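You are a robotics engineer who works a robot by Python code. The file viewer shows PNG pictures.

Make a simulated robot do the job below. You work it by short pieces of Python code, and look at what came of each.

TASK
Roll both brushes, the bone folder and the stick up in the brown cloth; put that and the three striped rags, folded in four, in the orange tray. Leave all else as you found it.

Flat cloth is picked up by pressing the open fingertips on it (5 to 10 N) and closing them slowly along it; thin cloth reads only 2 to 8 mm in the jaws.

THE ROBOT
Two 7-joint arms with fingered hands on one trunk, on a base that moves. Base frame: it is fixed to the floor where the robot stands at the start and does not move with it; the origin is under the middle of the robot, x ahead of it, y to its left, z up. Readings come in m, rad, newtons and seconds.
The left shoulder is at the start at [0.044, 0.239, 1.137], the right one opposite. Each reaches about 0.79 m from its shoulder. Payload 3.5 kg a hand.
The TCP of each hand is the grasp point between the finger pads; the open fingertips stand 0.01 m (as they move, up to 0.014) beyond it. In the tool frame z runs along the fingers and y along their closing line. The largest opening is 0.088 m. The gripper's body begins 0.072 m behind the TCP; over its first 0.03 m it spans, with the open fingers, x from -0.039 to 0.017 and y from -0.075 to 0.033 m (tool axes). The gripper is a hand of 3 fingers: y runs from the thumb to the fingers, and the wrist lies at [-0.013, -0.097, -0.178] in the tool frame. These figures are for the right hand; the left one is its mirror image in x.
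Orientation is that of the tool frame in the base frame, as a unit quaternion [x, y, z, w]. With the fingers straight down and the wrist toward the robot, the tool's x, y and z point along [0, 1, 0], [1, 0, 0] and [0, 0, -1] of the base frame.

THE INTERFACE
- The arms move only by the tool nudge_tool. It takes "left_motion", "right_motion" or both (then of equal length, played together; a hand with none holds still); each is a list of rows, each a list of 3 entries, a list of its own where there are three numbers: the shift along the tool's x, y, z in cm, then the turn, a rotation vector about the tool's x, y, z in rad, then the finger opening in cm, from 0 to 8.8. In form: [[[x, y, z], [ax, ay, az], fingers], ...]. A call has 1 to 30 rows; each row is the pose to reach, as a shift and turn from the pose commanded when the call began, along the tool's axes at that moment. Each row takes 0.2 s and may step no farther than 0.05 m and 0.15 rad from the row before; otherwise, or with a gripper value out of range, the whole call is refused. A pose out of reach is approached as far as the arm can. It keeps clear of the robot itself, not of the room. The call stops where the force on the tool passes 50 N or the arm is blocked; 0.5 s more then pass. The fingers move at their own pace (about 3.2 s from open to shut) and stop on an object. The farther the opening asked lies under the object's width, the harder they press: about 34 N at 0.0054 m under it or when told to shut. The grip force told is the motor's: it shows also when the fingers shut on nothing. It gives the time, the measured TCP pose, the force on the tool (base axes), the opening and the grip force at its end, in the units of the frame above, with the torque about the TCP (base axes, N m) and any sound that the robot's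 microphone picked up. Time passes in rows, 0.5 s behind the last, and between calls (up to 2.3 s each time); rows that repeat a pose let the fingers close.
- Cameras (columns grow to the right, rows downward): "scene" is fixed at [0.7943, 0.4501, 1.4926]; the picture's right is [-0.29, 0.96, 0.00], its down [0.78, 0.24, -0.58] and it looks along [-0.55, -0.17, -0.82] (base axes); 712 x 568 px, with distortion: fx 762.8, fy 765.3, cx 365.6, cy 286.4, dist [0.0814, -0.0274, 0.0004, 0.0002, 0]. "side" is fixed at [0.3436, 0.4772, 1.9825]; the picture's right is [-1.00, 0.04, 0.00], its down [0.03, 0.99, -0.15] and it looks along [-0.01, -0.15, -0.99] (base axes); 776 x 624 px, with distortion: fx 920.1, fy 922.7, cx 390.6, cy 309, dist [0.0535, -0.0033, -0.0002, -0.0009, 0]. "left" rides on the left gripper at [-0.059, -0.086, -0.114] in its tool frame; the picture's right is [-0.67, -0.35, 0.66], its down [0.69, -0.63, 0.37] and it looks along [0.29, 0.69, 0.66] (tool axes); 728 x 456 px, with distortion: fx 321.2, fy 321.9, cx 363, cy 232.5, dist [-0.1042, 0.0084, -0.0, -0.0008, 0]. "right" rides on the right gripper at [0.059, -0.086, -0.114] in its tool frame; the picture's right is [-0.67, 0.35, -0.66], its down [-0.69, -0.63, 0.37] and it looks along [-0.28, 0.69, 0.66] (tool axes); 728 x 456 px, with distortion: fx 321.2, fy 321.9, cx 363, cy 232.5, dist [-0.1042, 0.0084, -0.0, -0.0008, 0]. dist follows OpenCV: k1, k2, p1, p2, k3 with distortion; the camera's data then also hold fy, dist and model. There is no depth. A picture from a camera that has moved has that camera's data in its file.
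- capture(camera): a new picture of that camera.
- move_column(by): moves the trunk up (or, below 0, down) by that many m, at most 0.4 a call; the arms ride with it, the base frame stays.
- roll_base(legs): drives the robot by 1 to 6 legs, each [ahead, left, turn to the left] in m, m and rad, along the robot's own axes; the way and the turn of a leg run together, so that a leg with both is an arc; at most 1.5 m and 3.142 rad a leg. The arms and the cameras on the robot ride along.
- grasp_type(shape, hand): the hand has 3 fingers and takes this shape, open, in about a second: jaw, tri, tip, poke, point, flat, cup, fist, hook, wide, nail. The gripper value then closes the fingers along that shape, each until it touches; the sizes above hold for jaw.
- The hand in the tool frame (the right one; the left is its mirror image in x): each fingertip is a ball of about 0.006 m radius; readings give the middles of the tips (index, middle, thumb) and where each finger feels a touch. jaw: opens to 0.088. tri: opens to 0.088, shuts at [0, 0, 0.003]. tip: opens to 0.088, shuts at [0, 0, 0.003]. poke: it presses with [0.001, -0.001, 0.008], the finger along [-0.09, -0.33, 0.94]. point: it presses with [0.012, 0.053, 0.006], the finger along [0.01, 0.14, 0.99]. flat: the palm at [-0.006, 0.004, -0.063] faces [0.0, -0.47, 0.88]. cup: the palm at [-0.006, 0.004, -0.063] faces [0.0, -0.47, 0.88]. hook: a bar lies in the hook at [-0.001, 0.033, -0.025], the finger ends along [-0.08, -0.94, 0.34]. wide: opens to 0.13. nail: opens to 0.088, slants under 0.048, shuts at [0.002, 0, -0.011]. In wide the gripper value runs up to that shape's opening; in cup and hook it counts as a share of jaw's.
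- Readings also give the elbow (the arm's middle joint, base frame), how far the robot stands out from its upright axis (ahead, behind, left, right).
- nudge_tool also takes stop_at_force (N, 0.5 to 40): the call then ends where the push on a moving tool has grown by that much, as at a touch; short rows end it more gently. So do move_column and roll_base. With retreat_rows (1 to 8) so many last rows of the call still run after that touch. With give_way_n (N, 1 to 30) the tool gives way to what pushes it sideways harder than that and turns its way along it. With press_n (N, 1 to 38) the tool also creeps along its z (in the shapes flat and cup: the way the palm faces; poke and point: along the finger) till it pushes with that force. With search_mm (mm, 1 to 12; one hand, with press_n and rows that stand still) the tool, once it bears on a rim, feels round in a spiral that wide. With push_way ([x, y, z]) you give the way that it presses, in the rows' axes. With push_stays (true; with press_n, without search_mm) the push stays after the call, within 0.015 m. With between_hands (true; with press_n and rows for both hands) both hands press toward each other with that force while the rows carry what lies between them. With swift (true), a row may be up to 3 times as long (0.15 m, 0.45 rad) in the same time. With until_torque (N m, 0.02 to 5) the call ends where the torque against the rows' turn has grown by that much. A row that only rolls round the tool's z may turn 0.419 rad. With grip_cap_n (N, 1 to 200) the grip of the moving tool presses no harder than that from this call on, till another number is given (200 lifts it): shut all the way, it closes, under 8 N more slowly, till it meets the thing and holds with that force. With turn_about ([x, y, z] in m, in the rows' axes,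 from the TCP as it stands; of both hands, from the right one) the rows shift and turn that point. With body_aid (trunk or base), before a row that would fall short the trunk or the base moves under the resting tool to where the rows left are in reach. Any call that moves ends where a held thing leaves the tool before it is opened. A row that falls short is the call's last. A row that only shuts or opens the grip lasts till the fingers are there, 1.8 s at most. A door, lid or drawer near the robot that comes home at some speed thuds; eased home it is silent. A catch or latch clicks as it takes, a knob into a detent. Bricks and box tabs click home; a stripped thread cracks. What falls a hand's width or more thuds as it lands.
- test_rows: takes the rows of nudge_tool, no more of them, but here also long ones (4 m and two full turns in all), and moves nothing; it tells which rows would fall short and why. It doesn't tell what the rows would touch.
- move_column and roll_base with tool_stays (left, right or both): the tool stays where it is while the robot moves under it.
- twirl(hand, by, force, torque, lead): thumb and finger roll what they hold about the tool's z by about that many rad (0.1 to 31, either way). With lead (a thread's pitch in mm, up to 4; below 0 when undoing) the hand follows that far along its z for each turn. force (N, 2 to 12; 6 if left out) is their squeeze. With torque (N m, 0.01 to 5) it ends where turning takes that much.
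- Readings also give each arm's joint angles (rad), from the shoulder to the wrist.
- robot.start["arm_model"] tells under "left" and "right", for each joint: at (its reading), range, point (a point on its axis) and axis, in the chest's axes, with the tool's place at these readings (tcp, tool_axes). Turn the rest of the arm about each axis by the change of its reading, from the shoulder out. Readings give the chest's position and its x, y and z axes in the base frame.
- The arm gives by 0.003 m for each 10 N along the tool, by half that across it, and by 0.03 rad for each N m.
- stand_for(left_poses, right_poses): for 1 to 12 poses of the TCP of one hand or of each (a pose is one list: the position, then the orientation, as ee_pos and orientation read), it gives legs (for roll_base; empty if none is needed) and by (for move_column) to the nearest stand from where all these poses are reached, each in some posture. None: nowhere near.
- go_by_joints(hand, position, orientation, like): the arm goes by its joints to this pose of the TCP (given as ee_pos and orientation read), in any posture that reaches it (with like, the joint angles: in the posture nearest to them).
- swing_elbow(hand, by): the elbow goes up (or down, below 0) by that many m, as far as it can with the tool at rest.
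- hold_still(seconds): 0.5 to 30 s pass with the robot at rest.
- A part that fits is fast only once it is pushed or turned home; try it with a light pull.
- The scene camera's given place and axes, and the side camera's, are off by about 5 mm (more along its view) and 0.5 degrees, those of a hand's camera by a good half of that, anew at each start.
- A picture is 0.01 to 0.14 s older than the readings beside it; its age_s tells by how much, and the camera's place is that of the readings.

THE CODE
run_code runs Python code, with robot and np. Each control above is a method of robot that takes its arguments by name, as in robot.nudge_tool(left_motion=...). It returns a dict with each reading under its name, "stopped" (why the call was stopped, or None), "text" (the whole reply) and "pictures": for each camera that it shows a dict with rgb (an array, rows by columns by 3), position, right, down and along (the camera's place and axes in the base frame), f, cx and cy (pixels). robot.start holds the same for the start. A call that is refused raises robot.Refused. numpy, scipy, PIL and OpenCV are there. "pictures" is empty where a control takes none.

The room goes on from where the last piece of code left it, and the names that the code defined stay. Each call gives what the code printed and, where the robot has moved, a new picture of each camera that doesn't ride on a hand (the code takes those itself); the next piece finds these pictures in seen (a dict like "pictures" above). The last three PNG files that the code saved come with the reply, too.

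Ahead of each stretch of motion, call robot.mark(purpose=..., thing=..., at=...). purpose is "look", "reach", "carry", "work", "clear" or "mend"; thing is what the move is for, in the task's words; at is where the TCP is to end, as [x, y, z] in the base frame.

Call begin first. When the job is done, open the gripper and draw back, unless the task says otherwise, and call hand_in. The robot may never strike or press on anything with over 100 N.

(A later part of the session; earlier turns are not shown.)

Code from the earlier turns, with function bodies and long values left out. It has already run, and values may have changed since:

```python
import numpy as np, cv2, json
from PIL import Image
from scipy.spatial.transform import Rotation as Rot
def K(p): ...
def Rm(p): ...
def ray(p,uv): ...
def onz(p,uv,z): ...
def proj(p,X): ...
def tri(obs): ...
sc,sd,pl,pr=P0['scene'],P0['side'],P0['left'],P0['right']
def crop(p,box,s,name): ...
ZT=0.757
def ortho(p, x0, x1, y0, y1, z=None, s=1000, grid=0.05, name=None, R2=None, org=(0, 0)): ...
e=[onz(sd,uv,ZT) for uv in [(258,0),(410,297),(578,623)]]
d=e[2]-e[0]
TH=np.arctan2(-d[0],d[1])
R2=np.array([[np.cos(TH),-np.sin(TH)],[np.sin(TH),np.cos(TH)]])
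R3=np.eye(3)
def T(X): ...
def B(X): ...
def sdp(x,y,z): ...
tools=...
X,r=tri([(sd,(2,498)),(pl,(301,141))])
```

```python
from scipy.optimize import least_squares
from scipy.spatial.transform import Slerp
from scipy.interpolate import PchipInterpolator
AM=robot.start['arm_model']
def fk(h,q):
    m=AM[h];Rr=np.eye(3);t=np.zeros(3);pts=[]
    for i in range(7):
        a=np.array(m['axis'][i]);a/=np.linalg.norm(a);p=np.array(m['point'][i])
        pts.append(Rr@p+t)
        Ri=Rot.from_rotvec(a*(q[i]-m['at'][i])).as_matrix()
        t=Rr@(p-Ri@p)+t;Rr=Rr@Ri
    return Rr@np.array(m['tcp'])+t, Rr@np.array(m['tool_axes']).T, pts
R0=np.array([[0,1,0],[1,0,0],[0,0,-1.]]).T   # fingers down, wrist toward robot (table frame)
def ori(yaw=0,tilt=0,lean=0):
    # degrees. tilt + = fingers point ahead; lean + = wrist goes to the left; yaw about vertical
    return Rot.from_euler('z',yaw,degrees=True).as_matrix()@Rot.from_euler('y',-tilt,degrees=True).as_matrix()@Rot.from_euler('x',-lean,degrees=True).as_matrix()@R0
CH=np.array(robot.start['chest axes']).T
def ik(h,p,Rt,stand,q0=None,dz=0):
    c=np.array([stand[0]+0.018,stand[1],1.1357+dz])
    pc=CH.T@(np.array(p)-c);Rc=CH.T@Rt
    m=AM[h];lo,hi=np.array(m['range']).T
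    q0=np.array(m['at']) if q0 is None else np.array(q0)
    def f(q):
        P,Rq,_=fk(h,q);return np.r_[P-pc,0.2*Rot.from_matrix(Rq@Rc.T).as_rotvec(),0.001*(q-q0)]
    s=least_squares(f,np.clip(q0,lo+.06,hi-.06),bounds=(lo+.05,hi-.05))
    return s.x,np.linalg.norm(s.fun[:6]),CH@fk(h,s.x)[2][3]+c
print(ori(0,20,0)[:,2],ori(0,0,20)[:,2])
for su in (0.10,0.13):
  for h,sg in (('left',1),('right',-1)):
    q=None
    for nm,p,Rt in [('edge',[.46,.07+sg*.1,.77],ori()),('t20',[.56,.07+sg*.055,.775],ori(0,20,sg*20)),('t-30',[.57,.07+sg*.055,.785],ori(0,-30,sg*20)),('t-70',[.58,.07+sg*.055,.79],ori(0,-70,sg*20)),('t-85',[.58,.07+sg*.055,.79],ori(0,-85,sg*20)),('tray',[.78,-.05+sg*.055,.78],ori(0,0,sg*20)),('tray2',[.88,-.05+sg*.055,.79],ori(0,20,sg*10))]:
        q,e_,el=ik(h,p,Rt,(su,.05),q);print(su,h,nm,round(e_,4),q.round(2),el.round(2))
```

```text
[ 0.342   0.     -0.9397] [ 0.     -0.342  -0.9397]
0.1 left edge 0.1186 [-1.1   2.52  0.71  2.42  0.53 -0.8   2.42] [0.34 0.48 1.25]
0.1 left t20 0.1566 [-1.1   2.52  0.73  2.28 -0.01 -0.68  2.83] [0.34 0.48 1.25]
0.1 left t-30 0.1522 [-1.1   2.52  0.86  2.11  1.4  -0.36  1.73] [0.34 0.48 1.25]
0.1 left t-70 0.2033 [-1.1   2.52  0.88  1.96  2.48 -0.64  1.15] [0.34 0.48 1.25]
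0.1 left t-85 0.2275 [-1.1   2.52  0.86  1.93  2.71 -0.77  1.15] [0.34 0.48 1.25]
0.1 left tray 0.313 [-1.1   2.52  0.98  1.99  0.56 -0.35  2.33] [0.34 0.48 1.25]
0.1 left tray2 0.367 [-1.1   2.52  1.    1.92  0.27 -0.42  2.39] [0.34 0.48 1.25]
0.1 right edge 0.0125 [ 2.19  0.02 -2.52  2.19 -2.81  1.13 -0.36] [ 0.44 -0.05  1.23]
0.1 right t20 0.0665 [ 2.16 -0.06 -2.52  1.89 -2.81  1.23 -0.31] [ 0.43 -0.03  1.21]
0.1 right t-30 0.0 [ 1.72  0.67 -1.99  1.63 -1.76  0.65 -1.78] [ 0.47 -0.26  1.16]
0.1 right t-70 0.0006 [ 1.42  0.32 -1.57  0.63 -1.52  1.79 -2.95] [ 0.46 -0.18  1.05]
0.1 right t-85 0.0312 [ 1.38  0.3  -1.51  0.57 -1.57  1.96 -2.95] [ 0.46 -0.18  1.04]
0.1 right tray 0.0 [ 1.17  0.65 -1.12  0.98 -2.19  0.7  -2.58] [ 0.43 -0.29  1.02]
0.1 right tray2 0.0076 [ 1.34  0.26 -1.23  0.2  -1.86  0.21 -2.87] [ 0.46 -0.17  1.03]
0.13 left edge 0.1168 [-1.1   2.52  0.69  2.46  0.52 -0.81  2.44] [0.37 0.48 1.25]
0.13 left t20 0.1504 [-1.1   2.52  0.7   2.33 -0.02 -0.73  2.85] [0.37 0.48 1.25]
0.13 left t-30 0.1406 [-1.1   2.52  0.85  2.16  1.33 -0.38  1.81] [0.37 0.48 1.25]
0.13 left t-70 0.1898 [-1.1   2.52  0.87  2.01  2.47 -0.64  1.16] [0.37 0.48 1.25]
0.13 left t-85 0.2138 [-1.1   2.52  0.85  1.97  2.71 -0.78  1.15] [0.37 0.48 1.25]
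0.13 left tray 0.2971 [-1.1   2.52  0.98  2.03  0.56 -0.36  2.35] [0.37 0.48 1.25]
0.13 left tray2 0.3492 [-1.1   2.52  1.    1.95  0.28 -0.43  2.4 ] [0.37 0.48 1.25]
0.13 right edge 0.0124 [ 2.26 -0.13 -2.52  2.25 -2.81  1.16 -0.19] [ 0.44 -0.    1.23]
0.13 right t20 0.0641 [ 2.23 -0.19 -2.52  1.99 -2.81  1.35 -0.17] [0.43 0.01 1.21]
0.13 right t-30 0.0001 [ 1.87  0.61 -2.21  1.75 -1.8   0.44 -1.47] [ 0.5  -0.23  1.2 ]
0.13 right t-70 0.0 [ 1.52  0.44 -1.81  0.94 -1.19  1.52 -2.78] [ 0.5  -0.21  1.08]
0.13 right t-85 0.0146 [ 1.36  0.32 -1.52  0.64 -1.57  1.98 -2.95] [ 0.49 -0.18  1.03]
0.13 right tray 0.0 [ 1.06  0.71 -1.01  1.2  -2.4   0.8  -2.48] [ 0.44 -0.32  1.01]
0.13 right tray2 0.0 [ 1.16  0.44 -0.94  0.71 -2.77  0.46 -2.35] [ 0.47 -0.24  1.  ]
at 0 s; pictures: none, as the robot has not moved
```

```python
rng=np.random.default_rng(0)
def fkJ(h,q):
    m=AM[h];Rr=np.eye(3);t=np.zeros(3);pts=[];axs=[]
    for i in range(7):
        a=AX[h][i];p=PT[h][i]
        pts.append(Rr@p+t);axs.append(Rr@a)
        th=q[i]-m['at'][i];Kx=KX[h][i]
        Ri=np.eye(3)+np.sin(th)*Kx+(1-np.cos(th))*Kx@Kx
        t=Rr@(p-Ri@p)+t;Rr=Rr@Ri
    P=Rr@np.array(m['tcp'])+t;pts=np.array(pts);axs=np.array(axs)
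    J=np.r_[np.cross(axs,P-pts).T,axs.T]
    return P,Rr@TA[h],pts,J
AX={h:[np.array(a)/np.linalg.norm(a) for a in AM[h]['axis']] for h in AM}
PT={h:np.array(AM[h]['point']) for h in AM}
KX={h:[np.array([[0,-a[2],a[1]],[a[2],0,-a[0]],[-a[1],a[0],0]]) for a in AX[h]] for h in AM}
TA={h:Rot.from_matrix(np.array(AM[h]['tool_axes']).T).as_matrix() for h in AM}
LO,HI=np.array(AM['left']['range']).T
def ik(h,p,Rt,stand,q0,dz=0,it=60,cen=0.0):
    c=np.array([stand[0]+0.018,stand[1],1.1357+dz])
    pc=CH.T@(np.array(p)-c);Rc=CH.T@Rt;q=np.array(q0,float)
    for k in range(it):
        P,Rq,pts,J=fkJ(h,q);J=J.copy();J[3:]*=.25
        er=np.r_[pc-P,.25*cv2.Rodrigues(Rc@Rq.T)[0].ravel()]
        if np.linalg.norm(er)<2e-4 and (cen==0 or k>8):break
        free=np.ones(7)
        for _ in range(3):
            Jf=J*free;Ji=Jf.T@np.linalg.inv(Jf@Jf.T+2e-4*np.eye(6));dq=Ji@er
            if cen and k<it-10:
                s=(q-(LO+HI)/2)/((HI-LO)/2); dq+=free*((np.eye(7)-Ji@Jf)@(-cen*s**5))
            bad=((q+dq>HI-.05)&(dq>0)&(q>HI-.06))|((q+dq<LO+.05)&(dq<0)&(q<LO+.06))
            if not bad.any():break
            free[bad]=0
        dq*=min(1,.3/max(abs(dq).max(),1e-9));q=np.clip(q+dq,LO+.05,HI-.05)
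    return q,np.linalg.norm(er),CH@pts[3]+c
def allsol(h,p,Rt,stand,n=60,dz=0):
    out=[]
    for i in range(n):
        q,e_,el=ik(h,p,Rt,stand,rng.uniform(LO,HI),dz)
        if e_<1e-3: out.append((min((q-LO).min(),(HI-q).min()),q,el))
    return sorted(out,key=lambda a:-a[0])
ST=(0.12,0.05)
for h,sg in (('left',1),('right',-1)):
    for nm,p,Rt in [('edge',[.46,.07+sg*.1,.77],ori()),('t20',[.56,.07+sg*.055,.775],ori(0,20,sg*20)),('t-70',[.58,.07+sg*.055,.79],ori(0,-70,sg*20))]:
        s=allsol(h,p,Rt,ST);print(h,nm,len(s))
        for m,q,el in s[:24:3]:print('   ',round(m,2),q.round(2),el.round(2))
```

```text
left edge 23
    0.19 [-0.22 -0.2  -0.39  2.33  2.26  1.65  2.73] [0.1  0.22 0.85]
    0.17 [ 0.03  0.27 -0.6   2.34  0.37 -1.89  1.23] [0.16 0.35 0.84]
    0.17 [ 0.12  0.41 -0.68  2.35  0.45 -1.94  1.42] [0.19 0.39 0.85]
    0.14 [ 1.51  0.75 -2.07  2.36  0.85 -1.77  2.86] [0.47 0.4  1.1 ]
    0.07 [ 1.59  0.71 -2.15  2.36  0.85 -1.73  2.93] [0.48 0.38 1.12]
    0.05 [ 1.96  0.33 -2.51  2.34  0.8  -1.47 -2.91] [0.49 0.24 1.2 ]
    0.05 [-0.28 -0.35 -0.34  2.32  0.05 -1.57  0.39] [0.09 0.17 0.86]
    0.05 [-0.1   0.06 -0.49  2.33  2.26  1.79  2.95] [0.12 0.29 0.83]
left t20 31
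    0.43 [ 0.08  0.28 -0.51  2.09  0.14 -1.03  1.04] [0.18 0.36 0.84]
    0.42 [ 0.2   0.47 -0.66  2.09  0.09 -1.07  1.35] [0.22 0.41 0.85]
    0.4 [ 0.98  0.88 -1.56  2.12  2.46  1.37 -1.44] [0.4  0.46 1.  ]
    0.33 [-0.06 -0.07 -0.28  2.08  0.27 -0.99  0.5 ] [0.14 0.26 0.83]
    0.23 [-0.08 -0.17 -0.23  2.07  0.3  -1.    0.37] [0.13 0.23 0.84]
    0.19 [ 1.28  0.83 -1.9   2.11  0.15 -1.47  2.81] [0.44 0.43 1.06]
    0.08 [ 1.68  0.58 -2.37  2.1   0.31 -1.62 -2.92] [0.49 0.34 1.13]
    0.06 [-0.12 -0.34 -0.13  2.07  0.37 -1.01  0.12] [0.13 0.18 0.85]
left t-70 25
    0.55 [ 1.15  0.45 -0.97  0.93  2.31 -2.06  1.59] [0.46 0.34 1.  ]
    0.13 [ 1.23  0.5  -1.2   0.93 -1.93  1.9  -2.88] [0.47 0.34 1.02]
    0.12 [ 1.44  0.53 -1.67  0.93  2.74 -1.63  1.27] [0.49 0.34 1.07]
    0.09 [ 1.56  0.5  -1.97  0.93 -1.04  1.51 -2.91] [0.49 0.32 1.1 ]
    0.06 [ 1.15  0.45 -0.97  0.93 -2.22  2.06 -2.94] [0.46 0.34 1.  ]
    0.05 [ 1.14  0.45 -0.96  0.93 -2.24  2.07 -2.95] [0.46 0.34 1.  ]
    0.05 [ 1.24 -0.35  1.23  0.93  1.14  2.78  2.  ] [0.42 0.15 0.99]
    0.05 [ 1.25 -0.35  1.24  0.93  1.14  2.76  2.01] [0.42 0.15 0.99]
right edge 20
    0.25 [-0.07 -0.04 -0.59  2.26  0.11 -1.8   0.97] [ 0.13 -0.17  0.83]
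    0.15 [-0.19 -0.21 -0.53  2.25  2.13  1.67  2.85] [ 0.1  -0.12  0.85]
    0.06 [ 2.01  0.21 -2.42  2.27  0.94 -1.43 -2.94] [ 0.49 -0.11  1.2 ]
    0.05 [-0.27 -0.35 -0.49  2.25 -0.09 -1.56  0.53] [ 0.09 -0.08  0.86]
    0.05 [-0.27 -0.35 -0.49  2.25 -0.09 -1.56  0.52] [ 0.09 -0.08  0.86]
    0.05 [ 1.99  0.23 -2.41  2.27  0.94 -1.44 -2.95] [ 0.49 -0.11  1.2 ]
    0.05 [ 1.58  0.57 -2.05  2.29  0.99 -1.8   2.95] [ 0.49 -0.24  1.11]
right t20 28
    0.49 [ 0.12  0.17 -0.57  2.03  0.04 -1.06  1.07] [ 0.19 -0.23  0.83]
    0.48 [ 0.23  0.33 -0.7   2.03  0.02 -1.13  1.34] [ 0.22 -0.27  0.84]
    0.48 [ 0.32  0.43 -0.8   2.04  0.03 -1.18  1.53] [ 0.25 -0.29  0.85]
    0.46 [ 0.61  0.64 -1.13  2.05  0.07 -1.33  2.  ] [ 0.33 -0.33  0.91]
    0.36 [ 1.14  0.73 -1.7   2.06  0.21 -1.51  2.64] [ 0.44 -0.32  1.01]
    0.25 [ 1.7   0.45 -2.32  2.04  2.6   1.64 -0.76] [ 0.5  -0.2   1.13]
    0.08 [ 1.7   0.45 -2.31  2.04  0.44 -1.64 -2.92] [ 0.5  -0.2   1.13]
    0.06 [ 0.   -0.05 -0.43  2.02  2.69  1.   -2.94] [ 0.16 -0.17  0.83]
right t-70 29
    0.52 [ 1.07  0.21 -0.55  0.83  2.04 -2.34  1.75] [ 0.44 -0.19  0.97]
    0.16 [ 1.52  0.4  -1.83  0.85 -1.18  1.57 -2.84] [ 0.49 -0.2   1.08]
    0.11 [ 1.71 -0.29  2.39  0.84 -1.03 -1.96  0.69] [ 0.45 -0.04  1.08]
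    0.08 [ 1.72  0.27 -2.43  0.84 -2.78 -1.44  0.91] [ 0.5  -0.15  1.12]
    0.06 [ 1.72  0.27 -2.41  0.84 -2.8  -1.44  0.92] [ 0.5  -0.15  1.12]
    0.05 [ 1.48  0.41 -1.74  0.85  2.81 -1.6   1.27] [ 0.49 -0.2   1.07]
    0.05 [ 1.74 -0.26  2.52  0.84 -1.17 -1.89  0.66] [ 0.46 -0.04  1.09]
    0.05 [ 1.63 -0.35  2.14  0.84 -0.75 -2.1   0.77] [ 0.44 -0.03  1.06]
at 0 s; pictures: none, as the robot has not moved
```

```python
def follow(h,poses,stand,q,dz=0,n=6):
    out=[];p0,R0_=None,None
    for nm,p,Rt in poses:
        p=np.array(p,float)
        if p0 is None: q,e_,el=ik(h,p,Rt,stand,q,dz,cen=.1);worst=e_
        else:
            sl=Slerp([0,1],Rot.from_matrix([R0_,Rt]));worst=0
            for s in np.linspace(0,1,n+1)[1:]:
                q,e_,el=ik(h,p0+(p-p0)*s,sl(s).as_matrix(),stand,q,dz,it=25,cen=.1);worst=max(worst,e_)
        p0,R0_=p,Rt;out.append((nm,worst,min((q-LO).min(),(HI-q).min()),q.copy(),el))
    return out
def job(sg):
    return [('pick',[.45,.05+sg*.32,.77],ori()),('pick2',[.68,.05+sg*.36,.77],ori()),('place',[.55,.07,.78],ori()),('edge',[.46,.07+sg*.1,.77],ori()),('t20',[.55,.07+sg*.055,.775],ori(0,20,sg*20)),('t-30',[.56,.07+sg*.055,.785],ori(0,-30,sg*20)),('t-70',[.57,.07+sg*.055,.79],ori(0,-70,sg*20)),('t0',[.57,.07+sg*.055,.78],ori(0,0,sg*20)),('hang',[.52,.07+sg*.13,1.05],ori(0,30,sg*10)),('tray',[.78,-.05+sg*.055,.78],ori(0,0,sg*20)),('tray2',[.88,-.05+sg*.055,.79],ori(0,20,sg*10))]
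for su,dz in ((.11,0),(.13,0),(.13,.07)):
  for h,sg in (('left',1),('right',-1)):
    print(su,dz,h)
    for nm,w,m,q,el in follow(h,job(sg),(su,.05),[0.3,0.5,-0.7,2.2,0.4,-1.7,1.4],dz):print('   ',nm,round(w,3),round(m,2),q.round(2),el.round(2))
```

```text
0.11 0 left
    pick 0.0 0.17 [-0.17  1.15 -0.28  2.34  0.67 -1.18  1.27] [0.13 0.56 1.  ]
    pick2 0.0 1.0 [ 0.59  0.97 -0.51  1.51  1.04 -1.08  0.8 ] [0.31 0.51 0.98]
    place 0.0 0.6 [ 0.62  0.28 -0.84  1.92  0.65 -2.02  1.7 ] [0.33 0.33 0.87]
    edge 0.0 0.19 [ 0.23  0.51 -0.75  2.33  0.54 -1.97  1.57] [0.22 0.41 0.86]
    t20 0.0 0.42 [ 0.27  0.56 -0.75  2.1   0.08 -1.1   1.5 ] [0.23 0.43 0.87]
    t-30 0.0 0.76 [ 0.71  0.53 -0.62  1.75  1.43 -1.86  1.66] [0.36 0.4  0.92]
    t-70 0.0 0.58 [ 1.13  0.44 -0.92  0.93  2.28 -2.1   1.61] [0.45 0.34 0.99]
    t0 0.0 0.5 [ 0.65  0.72 -0.89  2.02  0.72 -1.35  1.72] [0.33 0.45 0.93]
    hang 0.067 0.06 [ 0.78 -0.05 -0.    2.45  1.01 -2.64  1.27] [0.36 0.24 0.9 ]
    tray 0.013 0.39 [ 1.15 -0.02 -0.38  0.66  0.56 -0.95  0.95] [0.43 0.21 0.98]
    tray2 0.047 0.05 [ 1.45 -0.1  -2.17  0.08  1.41 -0.3   1.39] [0.45 0.18 1.03]
0.11 0 right
    pick 0.0 0.16 [-0.16  1.14 -0.29  2.35  0.67 -1.2   1.27] [ 0.14 -0.46  1.  ]
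    pick2 0.0 0.99 [ 0.59  0.96 -0.51  1.52  1.03 -1.09  0.81] [ 0.31 -0.41  0.98]
    place 0.0 0.56 [ 0.67  0.15 -0.87  1.8   0.61 -2.03  1.73] [ 0.34 -0.19  0.88]
    edge 0.0 0.26 [ 0.26  0.35 -0.81  2.25  0.48 -2.05  1.59] [ 0.22 -0.27  0.84]
    t20 0.0 0.47 [ 0.34  0.45 -0.83  2.04  0.03 -1.19  1.57] [ 0.25 -0.3   0.86]
    t-30 0.0 0.76 [ 0.72  0.36 -0.58  1.7   1.35 -1.95  1.7 ] [ 0.36 -0.26  0.9 ]
    t-70 0.0 0.66 [ 1.15  0.31 -0.86  0.84  2.21 -2.12  1.65] [ 0.45 -0.2   0.99]
    t0 0.0 0.55 [ 0.71  0.6  -0.94  1.96  0.69 -1.43  1.8 ] [ 0.35 -0.32  0.92]
    hang 0.05 0.05 [ 0.66 -0.35 -0.2   2.46  0.37 -2.32  0.88] [ 0.31 -0.06  0.89]
    tray 0.009 0.63 [ 0.87  0.23 -0.05  1.04  0.8  -1.2   0.58] [ 0.4  -0.22  0.93]
    tray2 0.0 0.29 [ 1.22  0.21 -0.26  0.32  0.6  -0.37  0.27] [ 0.46 -0.18  1.01]
0.13 0 left
    pick 0.0 0.12 [-0.25  1.18 -0.27  2.39  0.61 -1.15  1.3 ] [0.14 0.56 1.01]
    pick2 0.0 0.91 [ 0.53  1.01 -0.51  1.6   1.02 -1.08  0.86] [0.32 0.52 0.98]
    place 0.0 0.54 [ 0.57  0.27 -0.85  1.98  0.63 -2.07  1.72] [0.34 0.33 0.87]
    edge 0.0 0.14 [ 0.16  0.49 -0.76  2.37  0.49 -1.98  1.56] [0.22 0.41 0.86]
    t20 0.0 0.37 [ 0.21  0.56 -0.76  2.15  0.04 -1.12  1.5 ] [0.23 0.43 0.87]
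    t-30 0.0 0.68 [ 0.65  0.52 -0.59  1.83  1.42 -1.91  1.7 ] [0.36 0.4  0.91]
    t-70 0.0 0.57 [ 1.09  0.5  -0.95  1.08  2.29 -2.05  1.67] [0.46 0.36 0.99]
    t0 0.0 0.43 [ 0.62  0.74 -0.91  2.08  0.69 -1.38  1.78] [0.35 0.46 0.93]
    hang 0.082 0.05 [ 0.81 -0.35  0.07  2.46  0.68 -2.62  0.94] [0.36 0.16 0.91]
    tray 0.027 0.41 [ 1.04  0.01 -0.41  0.86  0.55 -1.06  1.03] [0.44 0.23 0.96]
    tray2 0.028 0.05 [ 1.44 -0.11 -1.59  0.08  0.73 -0.34  1.5 ] [0.48 0.19 1.04]
0.13 0 right
    pick 0.0 0.12 [-0.24  1.17 -0.28  2.39  0.61 -1.18  1.3 ] [ 0.14 -0.47  1.01]
    pick2 0.0 0.9 [ 0.53  1.   -0.51  1.61  1.02 -1.09  0.87] [ 0.32 -0.42  0.98]
    place 0.0 0.55 [ 0.62  0.14 -0.89  1.86  0.59 -2.09  1.76] [ 0.34 -0.19  0.87]
    edge 0.0 0.22 [ 0.19  0.33 -0.83  2.3   0.42 -2.06  1.57] [ 0.22 -0.27  0.84]
    t20 0.0 0.42 [ 0.28  0.45 -0.84  2.09 -0.01 -1.21  1.57] [ 0.25 -0.3   0.85]
    t-30 0.0 0.74 [ 0.65  0.33 -0.56  1.78  1.33 -2.03  1.74] [ 0.36 -0.25  0.89]
    t-70 0.0 0.64 [ 1.1   0.38 -0.9   1.01  2.23 -2.08  1.72] [ 0.46 -0.23  0.98]
    t0 0.0 0.49 [ 0.69  0.62 -0.97  2.03  0.67 -1.47  1.86] [ 0.37 -0.32  0.92]
    hang 0.065 0.05 [ 0.68 -0.35 -0.27  2.46  0.37 -2.44  0.99] [ 0.33 -0.06  0.9 ]
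    tray 0.026 0.64 [ 0.79  0.24 -0.07  1.18  0.81 -1.26  0.65] [ 0.4  -0.23  0.91]
    tray2 0.0 0.64 [ 1.03  0.24 -0.26  0.7   0.46 -0.58  0.51] [ 0.45 -0.2   0.97]
0.13 0.07 left
    pick 0.0 0.32 [-0.16  1.11 -0.5   2.19  0.37 -0.99  1.33] [0.15 0.55 1.06]
    pick2 0.0 1.09 [ 0.57  0.97 -0.71  1.42  0.89 -0.83  0.86] [0.33 0.51 1.04]
    place 0.0 0.65 [ 0.48  0.25 -0.88  1.8   0.39 -1.76  1.59] [0.31 0.33 0.92]
    edge 0.0 0.34 [ 0.12  0.52 -0.83  2.17  0.27 -1.65  1.51] [0.2  0.42 0.93]
    t20 0.0 0.59 [ 0.18  0.52 -0.8   1.92 -0.19 -0.87  1.56] [0.22 0.42 0.93]
    t-30 0.0 0.84 [ 0.61  0.51 -0.7   1.68  1.24 -1.63  1.52] [0.35 0.4  0.97]
    t-70 0.0 0.73 [ 1.01  0.33 -0.83  0.8   2.06 -2.01  1.45] [0.44 0.32 1.03]
    t0 0.0 0.62 [ 0.47  0.62 -0.86  1.89  0.5  -1.18  1.59] [0.31 0.43 0.96]
    hang 0.076 0.05 [ 0.23 -0.35 -0.13  2.46  0.27 -1.69  0.42] [0.23 0.18 0.92]
    tray 0.009 0.33 [ 1.12 -0.08 -0.38  0.45  0.46 -0.69  0.85] [0.44 0.2  1.04]
    tray2 0.059 0.05 [ 1.33 -0.14 -2.45  0.08  1.25 -0.25  1.77] [0.45 0.18 1.07]
0.13 0.07 right
    pick 0.0 0.32 [-0.16  1.1  -0.5   2.2   0.37 -1.01  1.34] [ 0.15 -0.46  1.05]
    pick2 0.0 1.08 [ 0.57  0.96 -0.71  1.43  0.88 -0.84  0.87] [ 0.33 -0.41  1.04]
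    place 0.0 0.53 [ 0.53  0.13 -0.92  1.69  0.35 -1.78  1.63] [ 0.32 -0.19  0.92]
    edge 0.0 0.41 [ 0.17  0.39 -0.9   2.1   0.23 -1.74  1.55] [ 0.21 -0.28  0.91]
    t20 0.0 0.65 [ 0.25  0.42 -0.88  1.86 -0.23 -0.97  1.64] [ 0.24 -0.29  0.92]
    t-30 0.0 0.75 [ 0.61  0.35 -0.66  1.62  1.16 -1.72  1.55] [ 0.35 -0.26  0.95]
    t-70 0.0 0.6 [ 1.04  0.2  -0.76  0.69  1.96 -2.02  1.46] [ 0.45 -0.18  1.03]
    t0 0.0 0.68 [ 0.53  0.51 -0.92  1.83  0.46 -1.25  1.66] [ 0.32 -0.3   0.95]
    hang 0.057 0.05 [ 0.14 -0.35 -0.43  2.46 -0.02 -1.63  0.56] [ 0.2  -0.08  0.92]
    tray 0.007 0.61 [ 0.79  0.21 -0.09  0.94  0.76 -0.99  0.46] [ 0.4  -0.22  0.98]
    tray2 0.011 0.16 [ 1.16  0.16 -0.33  0.19  0.72 -0.16  0.08] [ 0.47 -0.17  1.06]
at 0 s; pictures: none, as the robot has not moved
```

```python
from scipy.interpolate import CubicHermiteSpline
S=dict(robot.start)
def upd(r,show=True):
    S.update({k:v for k,v in r.items() if k not in('pictures',)})
    if show: st(r)
    return r
def pose(h):
    return T(S[h+'_ee_pos']), R3.T@Rot.from_quat(S[h+'_orientation']).as_matrix()
def angles(Rt):
    a=Rot.from_matrix(Rt@R0.T).as_euler('ZYX',degrees=True); return np.array([a[0],-a[1],-a[2]])
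def tips(h):
    p,Rt=pose(h); return p+np.array(S[h+'_fingertips'])@Rt.T
def st(r=None):
    if r is not None: print('t',r.get('t'),'stopped:',r.get('stopped'),[ (k,v) for k,v in r.items() if ('touch' in k or 'sound' in k or 'note' in k) and v])
    for h in('left','right'):
        p,Rt=pose(h);print(' ',h[0],p.round(4),angles(Rt).round(1),'w',S[h+'_gripper_width'],'g',S[h+'_finger_force'],'F',T(S[h+'_contact_force']).round(1),'q',np.round(S[h+'_joint angles'],2))
def quat(Rt): return Rot.from_matrix(R3@Rt).as_quat().tolist()
def mark(purpose,thing,p): robot.mark(purpose=purpose,thing=thing,at=[round(float(x),4) for x in B(p)])
OPEN={'left':.088,'right':.088}
def plan(W,v=0.04,a=0.11,nmin=None,ease=True):
    # W: hand -> list of (pos,R,open) in table frame (None = as before)
    keys={}
    for h,w in W.items():
        p,Rt=pose(h);o=OPEN[h];ks=[(p,Rt,o)]
        for k in w:
            p=p if k[0] is None else np.array(k[0],float);Rt=Rt if k[1] is None else k[1];o=o if k[2] is None else k[2];ks.append((p,Rt,o))
        keys[h]=ks
    m=len(next(iter(keys.values())))-1
    need=np.array([max(max(np.linalg.norm(ks[i+1][0]-ks[i][0])/v,Rot.from_matrix(ks[i][1].T@ks[i+1][1]).magnitude()/a) for ks in keys.values()) for i in range(m)])
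    if nmin is not None: need=np.maximum(need,nmin)
    need=np.maximum(need,.5)
    if ease: need[0]+=.6;need[-1]+=.6
    N=int(np.ceil(need.sum()))
    while True:
        t=np.r_[0,np.cumsum(need)]/need.sum()*N;out={};ok=True
        for h,ks in keys.items():
            Q=np.array([Rot.from_matrix(k[1]).as_quat() for k in ks])
            for i in range(1,len(Q)):
                if Q[i]@Q[i-1]<0:Q[i]*=-1
            Y=np.c_[np.array([k[0] for k in ks]),Q]
            D=PchipInterpolator(t,Y).derivative()(t)
            if ease: D[0]*=.3;D[-1]*=.15
            y=CubicHermiteSpline(t,Y,D)(np.arange(N+1))
            Rs=Rot.from_quat(y[:,3:]);op=[ks[min(m,np.searchsorted(t,i-1+1e-6))][2] for i in range(N+1)]
            if np.linalg.norm(np.diff(y[:,:3],axis=0),axis=1).max()>.0485 or (Rs[:-1].inv()*Rs[1:]).magnitude().max()>.143: ok=False
            out[h]=[(y[i,:3],Rs[i].as_matrix(),op[i]) for i in range(1,N+1)]
        if ok:return out
        N+=1
def torows(path,base):
    p0,Rb=base
    return [[(100*Rb.T@(p-p0)).round(4).tolist(),Rot.from_matrix(Rb.T@Rt).as_rotvec().round(5).tolist(),round(float(o)*100,3)] for p,Rt,o in path]
LAST={}
def run(paths,show=True,**kw):
    N=len(next(iter(paths.values())));base={h:pose(h) for h in paths};nc=int(np.ceil(N/30));cuts=np.linspace(0,N,nc+1).round().astype(int)
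    for i,j in zip(cuts[:-1],cuts[1:]):
        r=robot.nudge_tool(**{h+'_motion':torows(paths[h][i:j],base[h]) for h in paths},**kw)
        upd(r,False);LAST['r']=r
        for h in paths: base[h]=paths[h][j-1][:2];OPEN[h]=paths[h][j-1][2]
        if r['stopped']:break
    if show:st(r)
    return r
def go(L=None,R=None,v=.04,a=.11,nmin=None,ease=True,show=True,**kw):
    W={h:w for h,w in(('left',L),('right',R)) if w is not None}
    return run(plan(W,v,a,nmin,ease),show,**kw)
def test(L=None,R=None):
    W={h:w for h,w in(('left',L),('right',R)) if w is not None};rows={}
    for h,w in W.items():
        p,Rt=pose(h);o=OPEN[h];path=[]
        for k in w:
            p=p if k[0] is None else np.array(k[0],float);Rt=Rt if k[1] is None else k[1];o=o if k[2] is None else k[2];path.append((p,Rt,o))
        rows[h+'_motion']=torows(path,pose(h))
    r=robot.test_rows(**rows);print(r['text']);return r
def cap(n): return robot.capture(camera=n)['pictures'][n]
def save(p,name): Image.fromarray(p['rgb']).save(name)
def stand():
    x,y,hd=S['robot x, y, heading'];return T([x,y,0])[:2],np.degrees(hd-TH)
# right hand aside (robot frame = base frame now)
pR=np.array([0.37,-0.17,0.90])
q,e_,el=ik('right',pR,ori(),(0,0),[0.2,0.7,-0.6,2.2,0.5,-1.7,1.4],cen=.1);print(q,e_,el)
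robot.mark(purpose='reach',thing='brown cloth',at=pR.tolist())
r=upd(robot.go_by_joints(hand='right',position=pR.tolist(),orientation=Rot.from_matrix(ori()).as_quat().tolist(),like=q.tolist()));print(r['text'])
```

```text
[ 0.3018 -0.3446 -0.0632  2.4633  0.5794 -2.5345  0.8077] 0.020155578676543114 [ 0.1182 -0.1331  0.8543]
Traceback (most recent call last):
  File "code9", line 82, in <module>
    r=upd(robot.go_by_joints(hand='right',position=pR.tolist(),orientation=Rot.from_matrix(ori()).as_quat().tolist(),like=q.tolist()));print(r['text'])
          ~~~~~~~~~~~~~~~~~~^^^^^^^^^^^^^^^^^^^^^^^^^^^^^^^^^^^^^^^^^^^^^^^^^^^^^^^^^^^^^^^^^^^^^^^^^^^^^^^^^^^^^^^^^^^^^^^^^^^^^^^^^
Refused: it found no way there; nothing moved
at 0 s; pictures: scene, side
```

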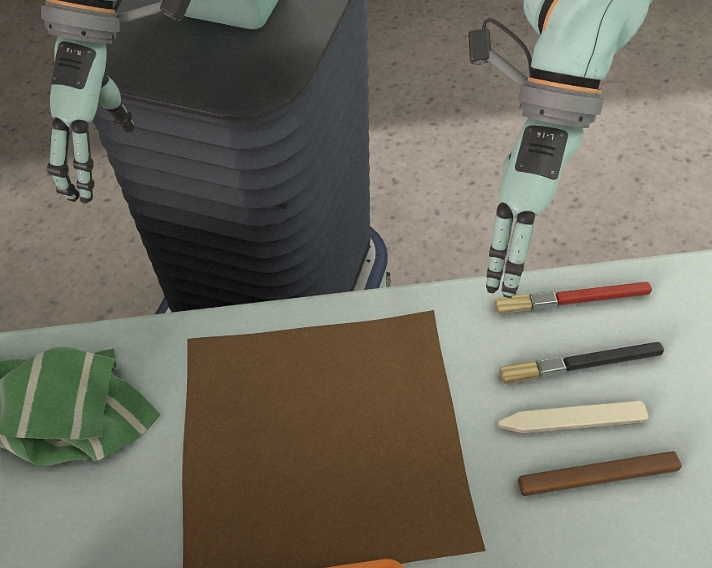

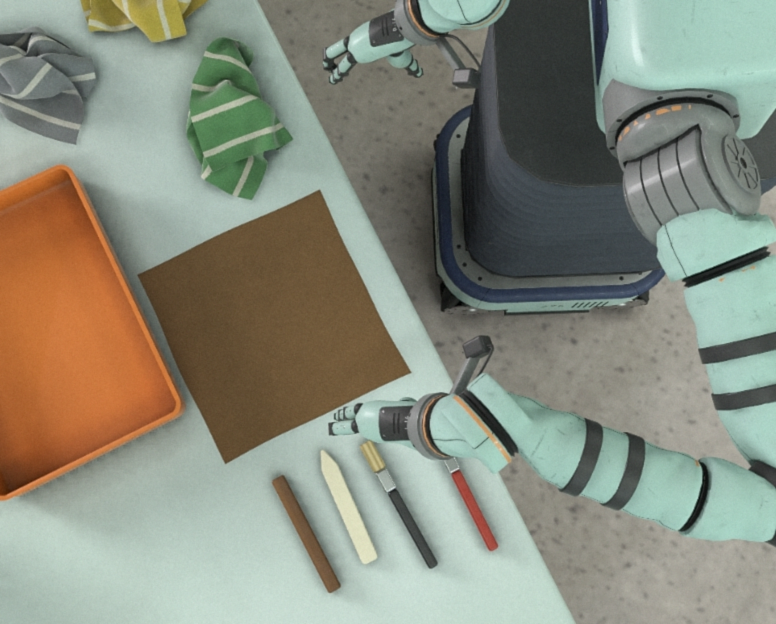

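```python
print(tri([(sc,(280,111)),(sd,(512,156))]))
for z in (0.8,0.85,0.9,0.95): print(z,[onz(sd,uv,z).round(3) for uv in [(489,70),(490,110),(560,183)]],[onz(sc,uv,z).round(3) for uv in [(140,98),(220,117),(325,35)]])
for z in (0.82,0.85,0.88):
  for v_ in (-0.12,-0.2,-0.28):
    q,e_,el=ik('right',[.50,v_,z],ori(),(.13,.05),[0.2,0.7,-0.6,2.2,0.5,-1.7,1.4],dz=.08,cen=.1);print(z,v_,q.round(2),round(e_,4),el.round(2))
for z in (0.82,0.85,0.88):
    q,e_,el=ik('left',[.45,.37,z],ori(),(.13,.05),[0.2,0.7,-0.6,2.2,0.5,-1.7,1.4],dz=.08,cen=.1);print(z,q.round(2),round(e_,4),el.round(2))
```

```text
(array([0.1802, 0.1445, 0.8926]), [array([-13.1,  -3.9]), array([ 2.4, 12.6])])
0.8 [array([ 0.193, -0.021,  0.8  ]), array([0.195, 0.034, 0.8  ]), array([0.107, 0.138, 0.8  ])] [array([ 0.12 , -0.069,  0.8  ]), array([0.121, 0.046, 0.8  ]), array([-0.079,  0.123,  0.8  ])]
0.85 [array([ 0.2 , -0.  ,  0.85]), array([0.201, 0.053, 0.85 ]), array([0.117, 0.153, 0.85 ])] [array([ 0.168, -0.032,  0.85 ]), array([0.17 , 0.075, 0.85 ]), array([-0.016,  0.147,  0.85 ])]
0.9 [array([0.206, 0.021, 0.9  ]), array([0.207, 0.072, 0.9  ]), array([0.127, 0.167, 0.9  ])] [array([0.217, 0.006, 0.9  ]), array([0.219, 0.104, 0.9  ]), array([0.047, 0.17 , 0.9  ])]
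0.95 [array([0.212, 0.042, 0.95 ]), array([0.214, 0.091, 0.95 ]), array([0.137, 0.181, 0.95 ])] [array([0.266, 0.043, 0.95 ]), array([0.267, 0.133, 0.95 ]), array([0.11 , 0.194, 0.95 ])]
0.82 -0.12 [ 0.17  0.62 -0.65  2.24  0.5  -1.69  1.41] 0.0 [ 0.22 -0.35  0.95]
0.82 -0.2 [ 0.07  0.88 -0.52  2.25  0.58 -1.42  1.34] 0.0 [ 0.2  -0.42  1.01]
0.82 -0.28 [-0.04  1.13 -0.4   2.19  0.64 -1.1   1.23] 0.0 [ 0.18 -0.46  1.07]
0.85 -0.12 [ 0.18  0.6  -0.6   2.32  0.6  -1.82  1.43] 0.0 [ 0.23 -0.35  0.95]
0.85 -0.2 [ 0.08  0.89 -0.45  2.33  0.68 -1.54  1.35] 0.0 [ 0.2  -0.42  1.01]
0.85 -0.28 [-0.06  1.16 -0.32  2.26  0.74 -1.17  1.23] 0.0 [ 0.18 -0.47  1.08]
0.88 -0.12 [ 0.21  0.57 -0.54  2.39  0.71 -1.98  1.46] 0.0001 [ 0.23 -0.34  0.95]
0.88 -0.2 [ 0.1   0.88 -0.38  2.4   0.8  -1.66  1.37] 0.0001 [ 0.21 -0.42  1.01]
0.88 -0.28 [-0.07  1.18 -0.22  2.33  0.85 -1.26  1.24] 0.0 [ 0.18 -0.47  1.09]
0.82 [-0.21  1.16 -0.38  2.31  0.5  -1.08  1.32] 0.0 [0.15 0.56 1.09]
0.85 [-0.24  1.2  -0.29  2.39  0.6  -1.15  1.32] 0.0001 [0.14 0.57 1.1 ]
0.88 [-0.3   1.1  -0.11  2.46  0.77 -1.28  1.2 ] 0.0001 [0.12 0.56 1.08]
at 0 s; pictures: none, as the robot has not moved
```

```python
mark('reach','red brush',[.45,.37,.77])
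r=upd(robot.move_column(by=0.08))
r=upd(robot.roll_base(legs=[[0.114,0.079,float(TH)]]));print(r['text']);print(stand())
```

```text
t 1.6 stopped: None []
  l [0.5    0.257  1.0321] [-24.9   0.2  -0. ] w 0.0878 g 0.0 F [-1.2 -0.4  0.7] q [-0.66  1.45  0.68  2.22  1.57 -1.15  0.8 ]
  r [ 0.3237 -0.1143  1.0163] [-24.9  -0.4   0.2] w 0.0878 g 0.1 F [-1.1  0.5  0.3] q [ 2.2   0.4  -1.87  2.2  -2.37  1.41 -1.18]
t 3.7 stopped: None []
  l [0.4732 0.4942 1.0323] [-0.1  0.1  0.2] w 0.0878 g 0.2 F [-0.8 -1.6  0.9] q [-0.66  1.45  0.68  2.22  1.58 -1.15  0.8 ]
  r [0.4695 0.0834 1.0165] [-0.  -0.2  0.1] w 0.0878 g 0.1 F [-2.  1.  2.] q [ 2.2   0.4  -1.87  2.2  -2.38  1.41 -1.17]
t: 3.7
left_ee_pos: [0.2225, 0.647, 1.0323]
left_orientation: [0.54, 0.842, 0.0, 0.002]
left_contact_force: [-0.1, -1.8, 0.9]
left_ft_torque: [0.1, -0.03, 0.17]
left_gripper_width: 0.0878
left_finger_force: 0.2
left_shape: jaw
left_fingertips: [[-0.0045, 0.0487, 0.0016], [0.009, 0.0502, 0.0024], [0.0006, -0.0496, 0.0009]]
left_joint angles: [-0.66, 1.45, 0.682, 2.224, 1.576, -1.152, 0.796]
left_elbow: [-0.157, 0.5751, 1.213]
right_ee_pos: [0.3913, 0.2725, 1.0165]
right_orientation: [0.539, 0.842, -0.002, 0.0]
right_contact_force: [-2.2, 0.1, 2.0]
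right_ft_torque: [0.09, -0.3, -0.18]
right_gripper_width: 0.0878
right_finger_force: 0.1
right_shape: jaw
right_fingertips: [[0.0045, 0.0492, 0.0016], [-0.0081, 0.0496, 0.0038], [0.0003, -0.0503, 0.0017]]
right_joint angles: [2.204, 0.403, -1.874, 2.199, -2.375, 1.414, -1.169]
right_elbow: [0.452, 0.062, 1.391]
trunk travel left (down, up): [-0.292, 0.163]
robot x, y, heading: [0.0951, 0.0974, 0.432]
stands out: [0.41, 0.26, 0.6, 0.3]
chest position: [0.088, 0.0997, 1.2162]
chest axes: [[0.9053, 0.4183, -0.0741], [-0.4196, 0.9077, -0.0029], [0.0661, 0.0337, 0.9972]]
(array([0.1272, 0.0486]), np.float64(-0.028385211426150088))
at 4 s; pictures: scene, side
```

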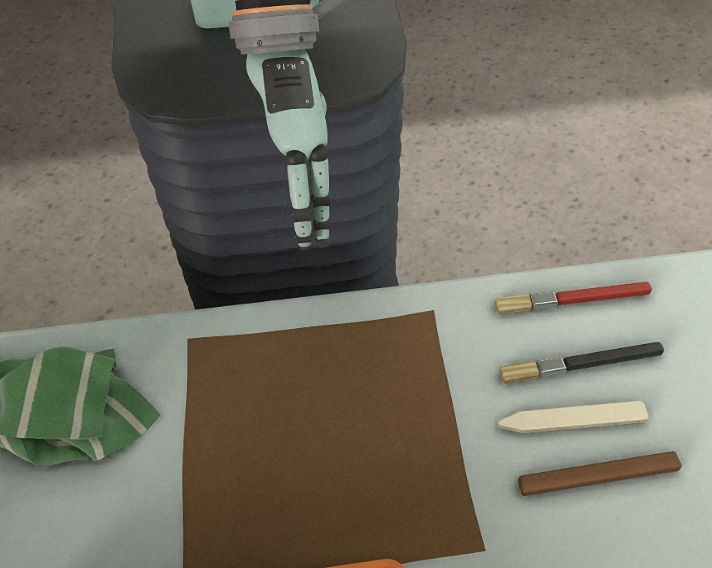

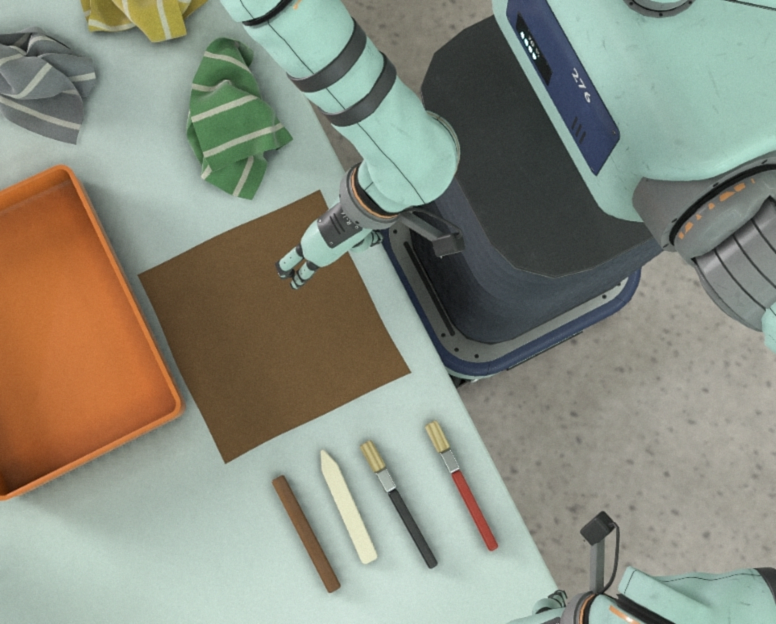

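```python
def chest(dz=0):
    return T(S['chest position'])+[0,0,dz], R3.T@Rot.from_matrix(np.array(S['chest axes']).T).as_matrix()
def ik(h,p,Rt,stand_=None,q0=None,dz=0,it=60,cen=0.0):
    c,CHm=chest(dz)
    if stand_ is not None: c=c+np.r_[np.array(stand_)-stand()[0],0]
    pc=CHm.T@(np.array(p)-c);Rc=CHm.T@Rt;q=np.array(S[h+'_joint angles'] if q0 is None else q0,float)
    for k in range(it):
        P,Rq,pts,J=fkJ(h,q);J=J.copy();J[3:]*=.25
        er=np.r_[pc-P,.25*cv2.Rodrigues(Rc@Rq.T)[0].ravel()]
        if np.linalg.norm(er)<2e-4 and (cen==0 or k>8):break
        free=np.ones(7)
        for _ in range(3):
            Jf=J*free;Ji=Jf.T@np.linalg.inv(Jf@Jf.T+2e-4*np.eye(6));dq=Ji@er
            if cen and k<it-10:
                s=(q-(LO+HI)/2)/((HI-LO)/2); dq+=free*((np.eye(7)-Ji@Jf)@(-cen*s**5))
            bad=((q+dq>HI-.05)&(dq>0)&(q>HI-.06))|((q+dq<LO+.05)&(dq<0)&(q<LO+.06))
            if not bad.any():break
            free[bad]=0
        dq*=min(1,.3/max(abs(dq).max(),1e-9));q=np.clip(q+dq,LO+.05,HI-.05)
    return q,np.linalg.norm(er),CHm@pts[3]+c
print(ik('left',*pose('left')))
QN=[0.2,0.7,-0.6,2.2,0.5,-1.7,1.4]
pR=np.array([0.50,-0.19,0.875])
q,e_,el=ik('right',pR,ori(),None,QN,cen=.1);print(q,e_,el)
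mark('reach','brown cloth',pR)
r=upd(robot.go_by_joints(hand='right',position=B(pR).tolist(),orientation=quat(ori()),like=q.tolist()))
```

```text
(array([-0.6519,  1.4543,  0.6676,  2.2109,  1.5751, -1.1392,  0.7853]), np.float64(7.705042410848515e-05), array([0.1005, 0.5896, 1.2122]))
[ 0.1171  0.8439 -0.4497  2.3064  0.7969 -1.6422  1.3462] 3.8348556130384534e-05 [ 0.2037 -0.4043  1.0064]
t 8.3 stopped: None []
  l [0.4719 0.4927 1.0332] [-0.1  0.2  0.1] w 0.0878 g 0.2 F [ 0.4 -0.4  0.9] q [-0.66  1.45  0.68  2.22  1.58 -1.15  0.79]
  r [ 0.4996 -0.1899  0.8753] [-0.   0.2  0.3] w 0.0878 g 0.0 F [-0.7 -0.6 -0.1] q [ 0.11  0.83 -0.44  2.31  0.79 -1.66  1.34]
at 8 s; pictures: scene, side
```

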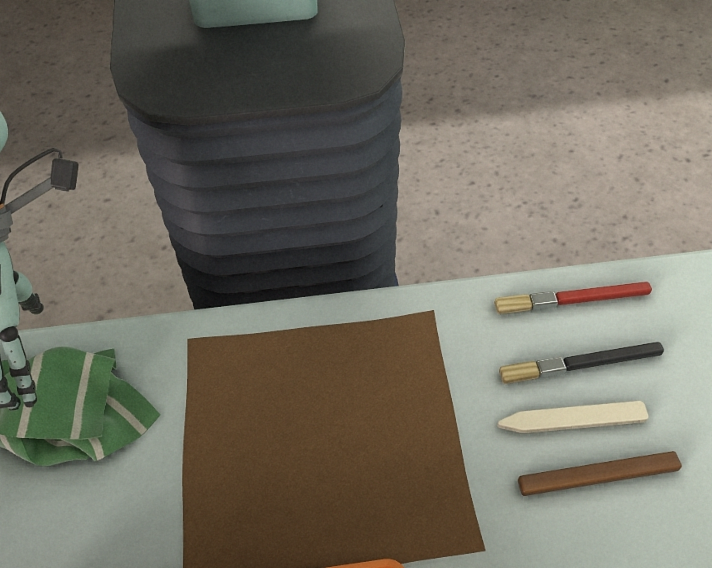

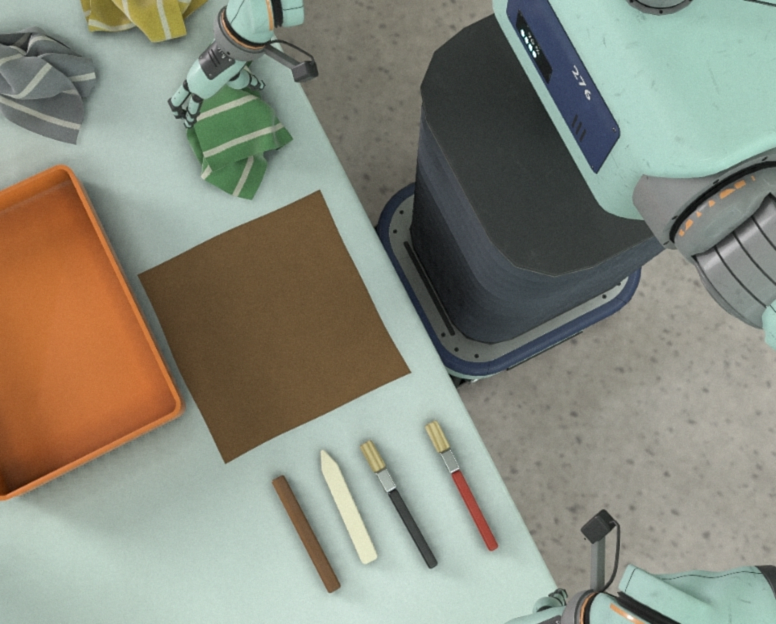

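```python
pL=np.array([0.450,0.368,0.84])
q,e_,el=ik('left',pL,ori(),None,[-0.1,1.1,-0.45,2.3,0.55,-1.15,1.32],cen=.1);print(q,e_,el)
mark('reach','red brush',[.45,.368,.768])
r=upd(robot.go_by_joints(hand='left',position=B(pL).tolist(),orientation=quat(ori()),like=q.tolist()))
p1=cap('left');save(p1,'a.png')
ortho(p1,0.40,0.72,0.15,0.5,z=ZT+.008,s=2500,name='b.png',R2=R2,grid=0.02);
```

```text
[-0.1424  1.1753 -0.4279  2.2926  0.6206 -1.1477  1.3164] 3.3646825539308086e-05 [0.1423 0.5632 1.0873]
t 10.8 stopped: None []
  l [0.4504 0.3684 0.8407] [ 0.3 -0.1  0.1] w 0.0878 g 0.1 F [-0.7  0.1 -1. ] q [-0.15  1.17 -0.42  2.3   0.62 -1.16  1.32]
  r [ 0.4998 -0.1902  0.8751] [-0.   0.2  0.3] w 0.0878 g 0.0 F [-3.   0.5 -0.5] q [ 0.11  0.83 -0.44  2.31  0.79 -1.66  1.34]
at 11 s; pictures: scene, side, a.png, b.png
```

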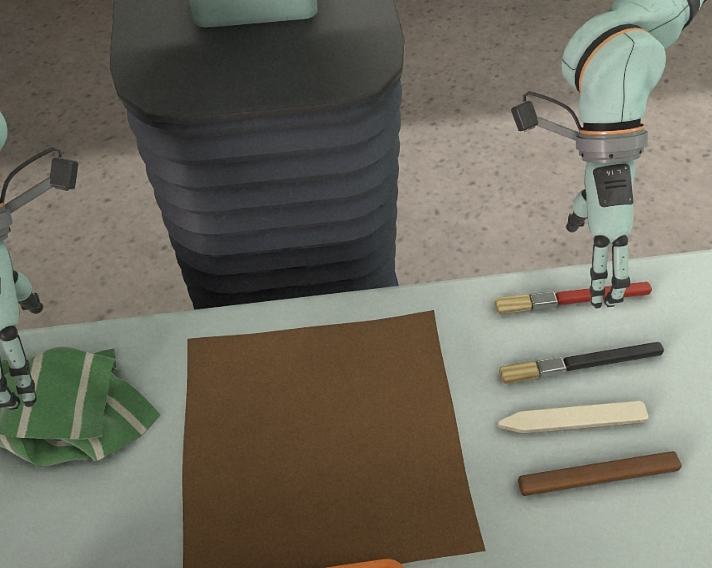

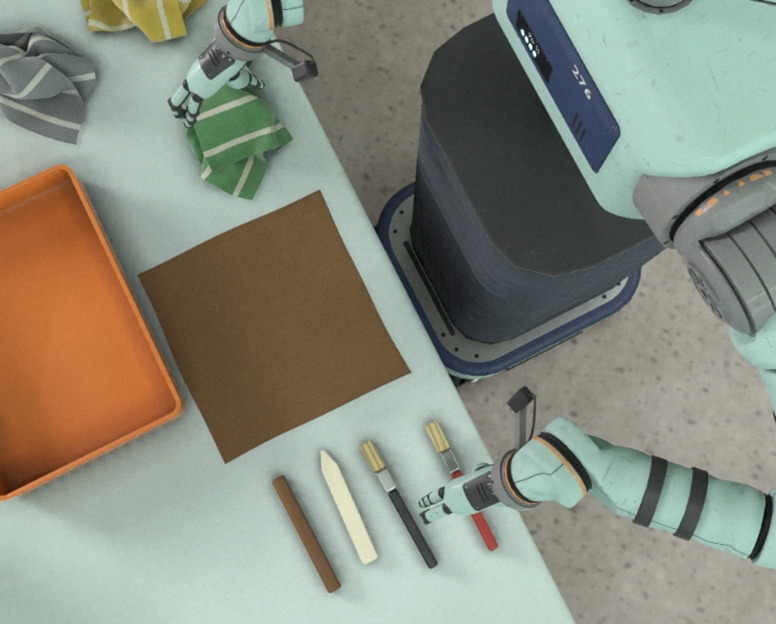

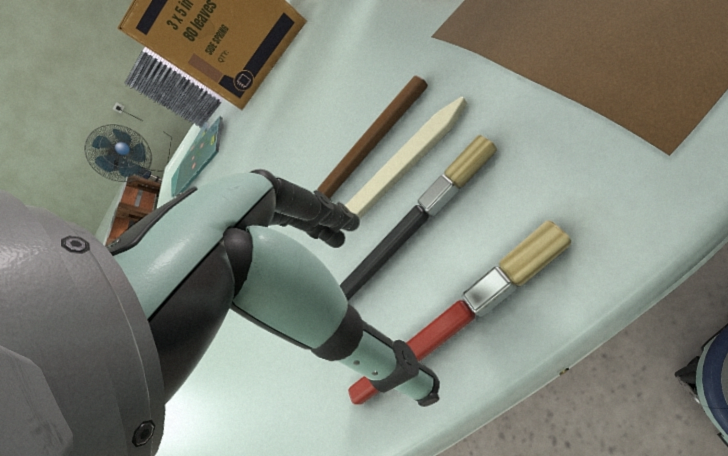

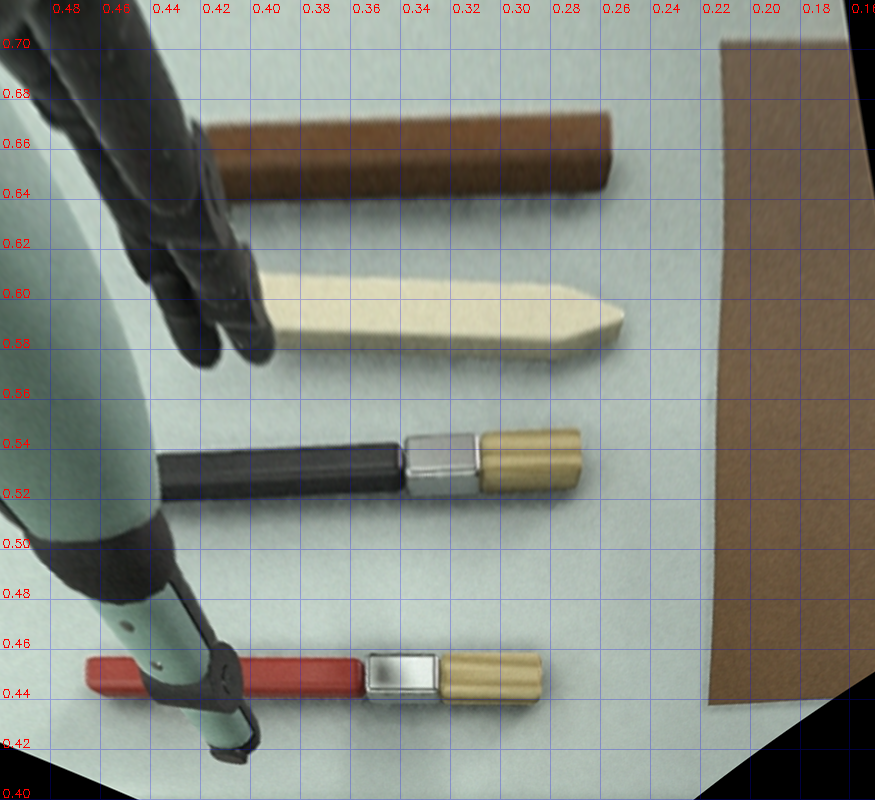

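```python
r=go(L=[([.4495,.370,.782],ori(),.028)],nmin=9)
print(S['left_fingertips'])
r=go(L=[([.4495,.370,.762],ori(),.028)],v=.003,ease=False,stop_at_force=5)
print(r['text']);print(tips('left'))
```

```text
t 13.3 stopped: None []
  l [0.4489 0.3701 0.7812] [-0.3 -0.1  0.2] w 0.0266 g 0.1 F [-0.7 -0.2  1.7] q [-0.16  1.05 -0.5   2.13  0.46 -1.01  1.23]
  r [ 0.4998 -0.1902  0.8751] [-0.   0.2  0.3] w 0.0878 g 0.1 F [-2.8  0.5 -0.5] q [ 0.11  0.83 -0.44  2.31  0.79 -1.66  1.34]
[[-0.0056, 0.0206, 0.0029], [0.0083, 0.0206, 0.0035], [0.0006, -0.0198, 0.0036]]
t 15.0 stopped: stopped in row 6 (left hand): the force on the tool changed by as much as was asked; the commanded pose now lies on the row's line, as far along as the tool got []
  l [0.4498 0.3698 0.7705] [-0.4 -0.1  0.1] w 0.0276 g 0.0 F [ 0.2 -1.6  1.1] q [-0.15  1.02 -0.52  2.1   0.44 -1.    1.22]
  r [ 0.5001 -0.1901  0.875 ] [-0.   0.1  0.4] w 0.0878 g 0.1 F [-0.  -0.8  0.6] q [ 0.11  0.83 -0.44  2.31  0.79 -1.66  1.34]
t: 15.0
left_ee_pos: [0.2534, 0.5243, 0.7705]
left_orientation: [0.542, 0.841, -0.001, 0.0]
left_contact_force: [0.9, -1.4, 1.1]
left_ft_torque: [0.06, 0.14, 0.22]
left_gripper_width: 0.0276
left_finger_force: 0.0
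left_shape: jaw
left_fingertips: [[-0.0056, 0.0206, 0.0029], [0.0083, 0.0206, 0.0035], [0.0006, -0.0198, 0.0036]]
left_joint angles: [-0.15, 1.025, -0.515, 2.098, 0.436, -0.995, 1.216]
left_elbow: [-0.106, 0.547, 1.047]
right_ee_pos: [0.5337, 0.037, 0.875]
right_orientation: [0.539, 0.842, -0.001, 0.003]
right_contact_force: [0.3, -0.7, 0.6]
right_ft_torque: [0.2, 0.19, -0.07]
right_gripper_width: 0.0878
right_finger_force: 0.1
right_shape: jaw
right_fingertips: [[0.0045, 0.0492, 0.0016], [-0.0081, 0.0496, 0.0038], [0.0003, -0.0503, 0.0017]]
right_joint angles: [0.11, 0.826, -0.44, 2.311, 0.792, -1.66, 1.335]
right_elbow: [0.351, -0.28, 1.003]
left joints allow a turn about the tool's z of: [0.698, -1.745]
trunk travel left (down, up): [-0.292, 0.162]
robot x, y, heading: [0.0951, 0.0973, 0.432]
stands out: [0.44, 0.26, 0.57, 0.53]
chest position: [0.0876, 0.0964, 1.2169]
chest axes: [[0.9054, 0.4184, -0.0724], [-0.4195, 0.9077, -0.0005], [0.0655, 0.0308, 0.9974]]
stopped in row 6 (left hand): the force on the tool changed by as much as was asked; the commanded pose now lies on the row's line, as far along as the tool got
[[0.4704 0.3641 0.7676]
 [0.4705 0.378  0.767 ]
 [0.43   0.3705 0.7669]]
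at 15 s; pictures: scene, side
```

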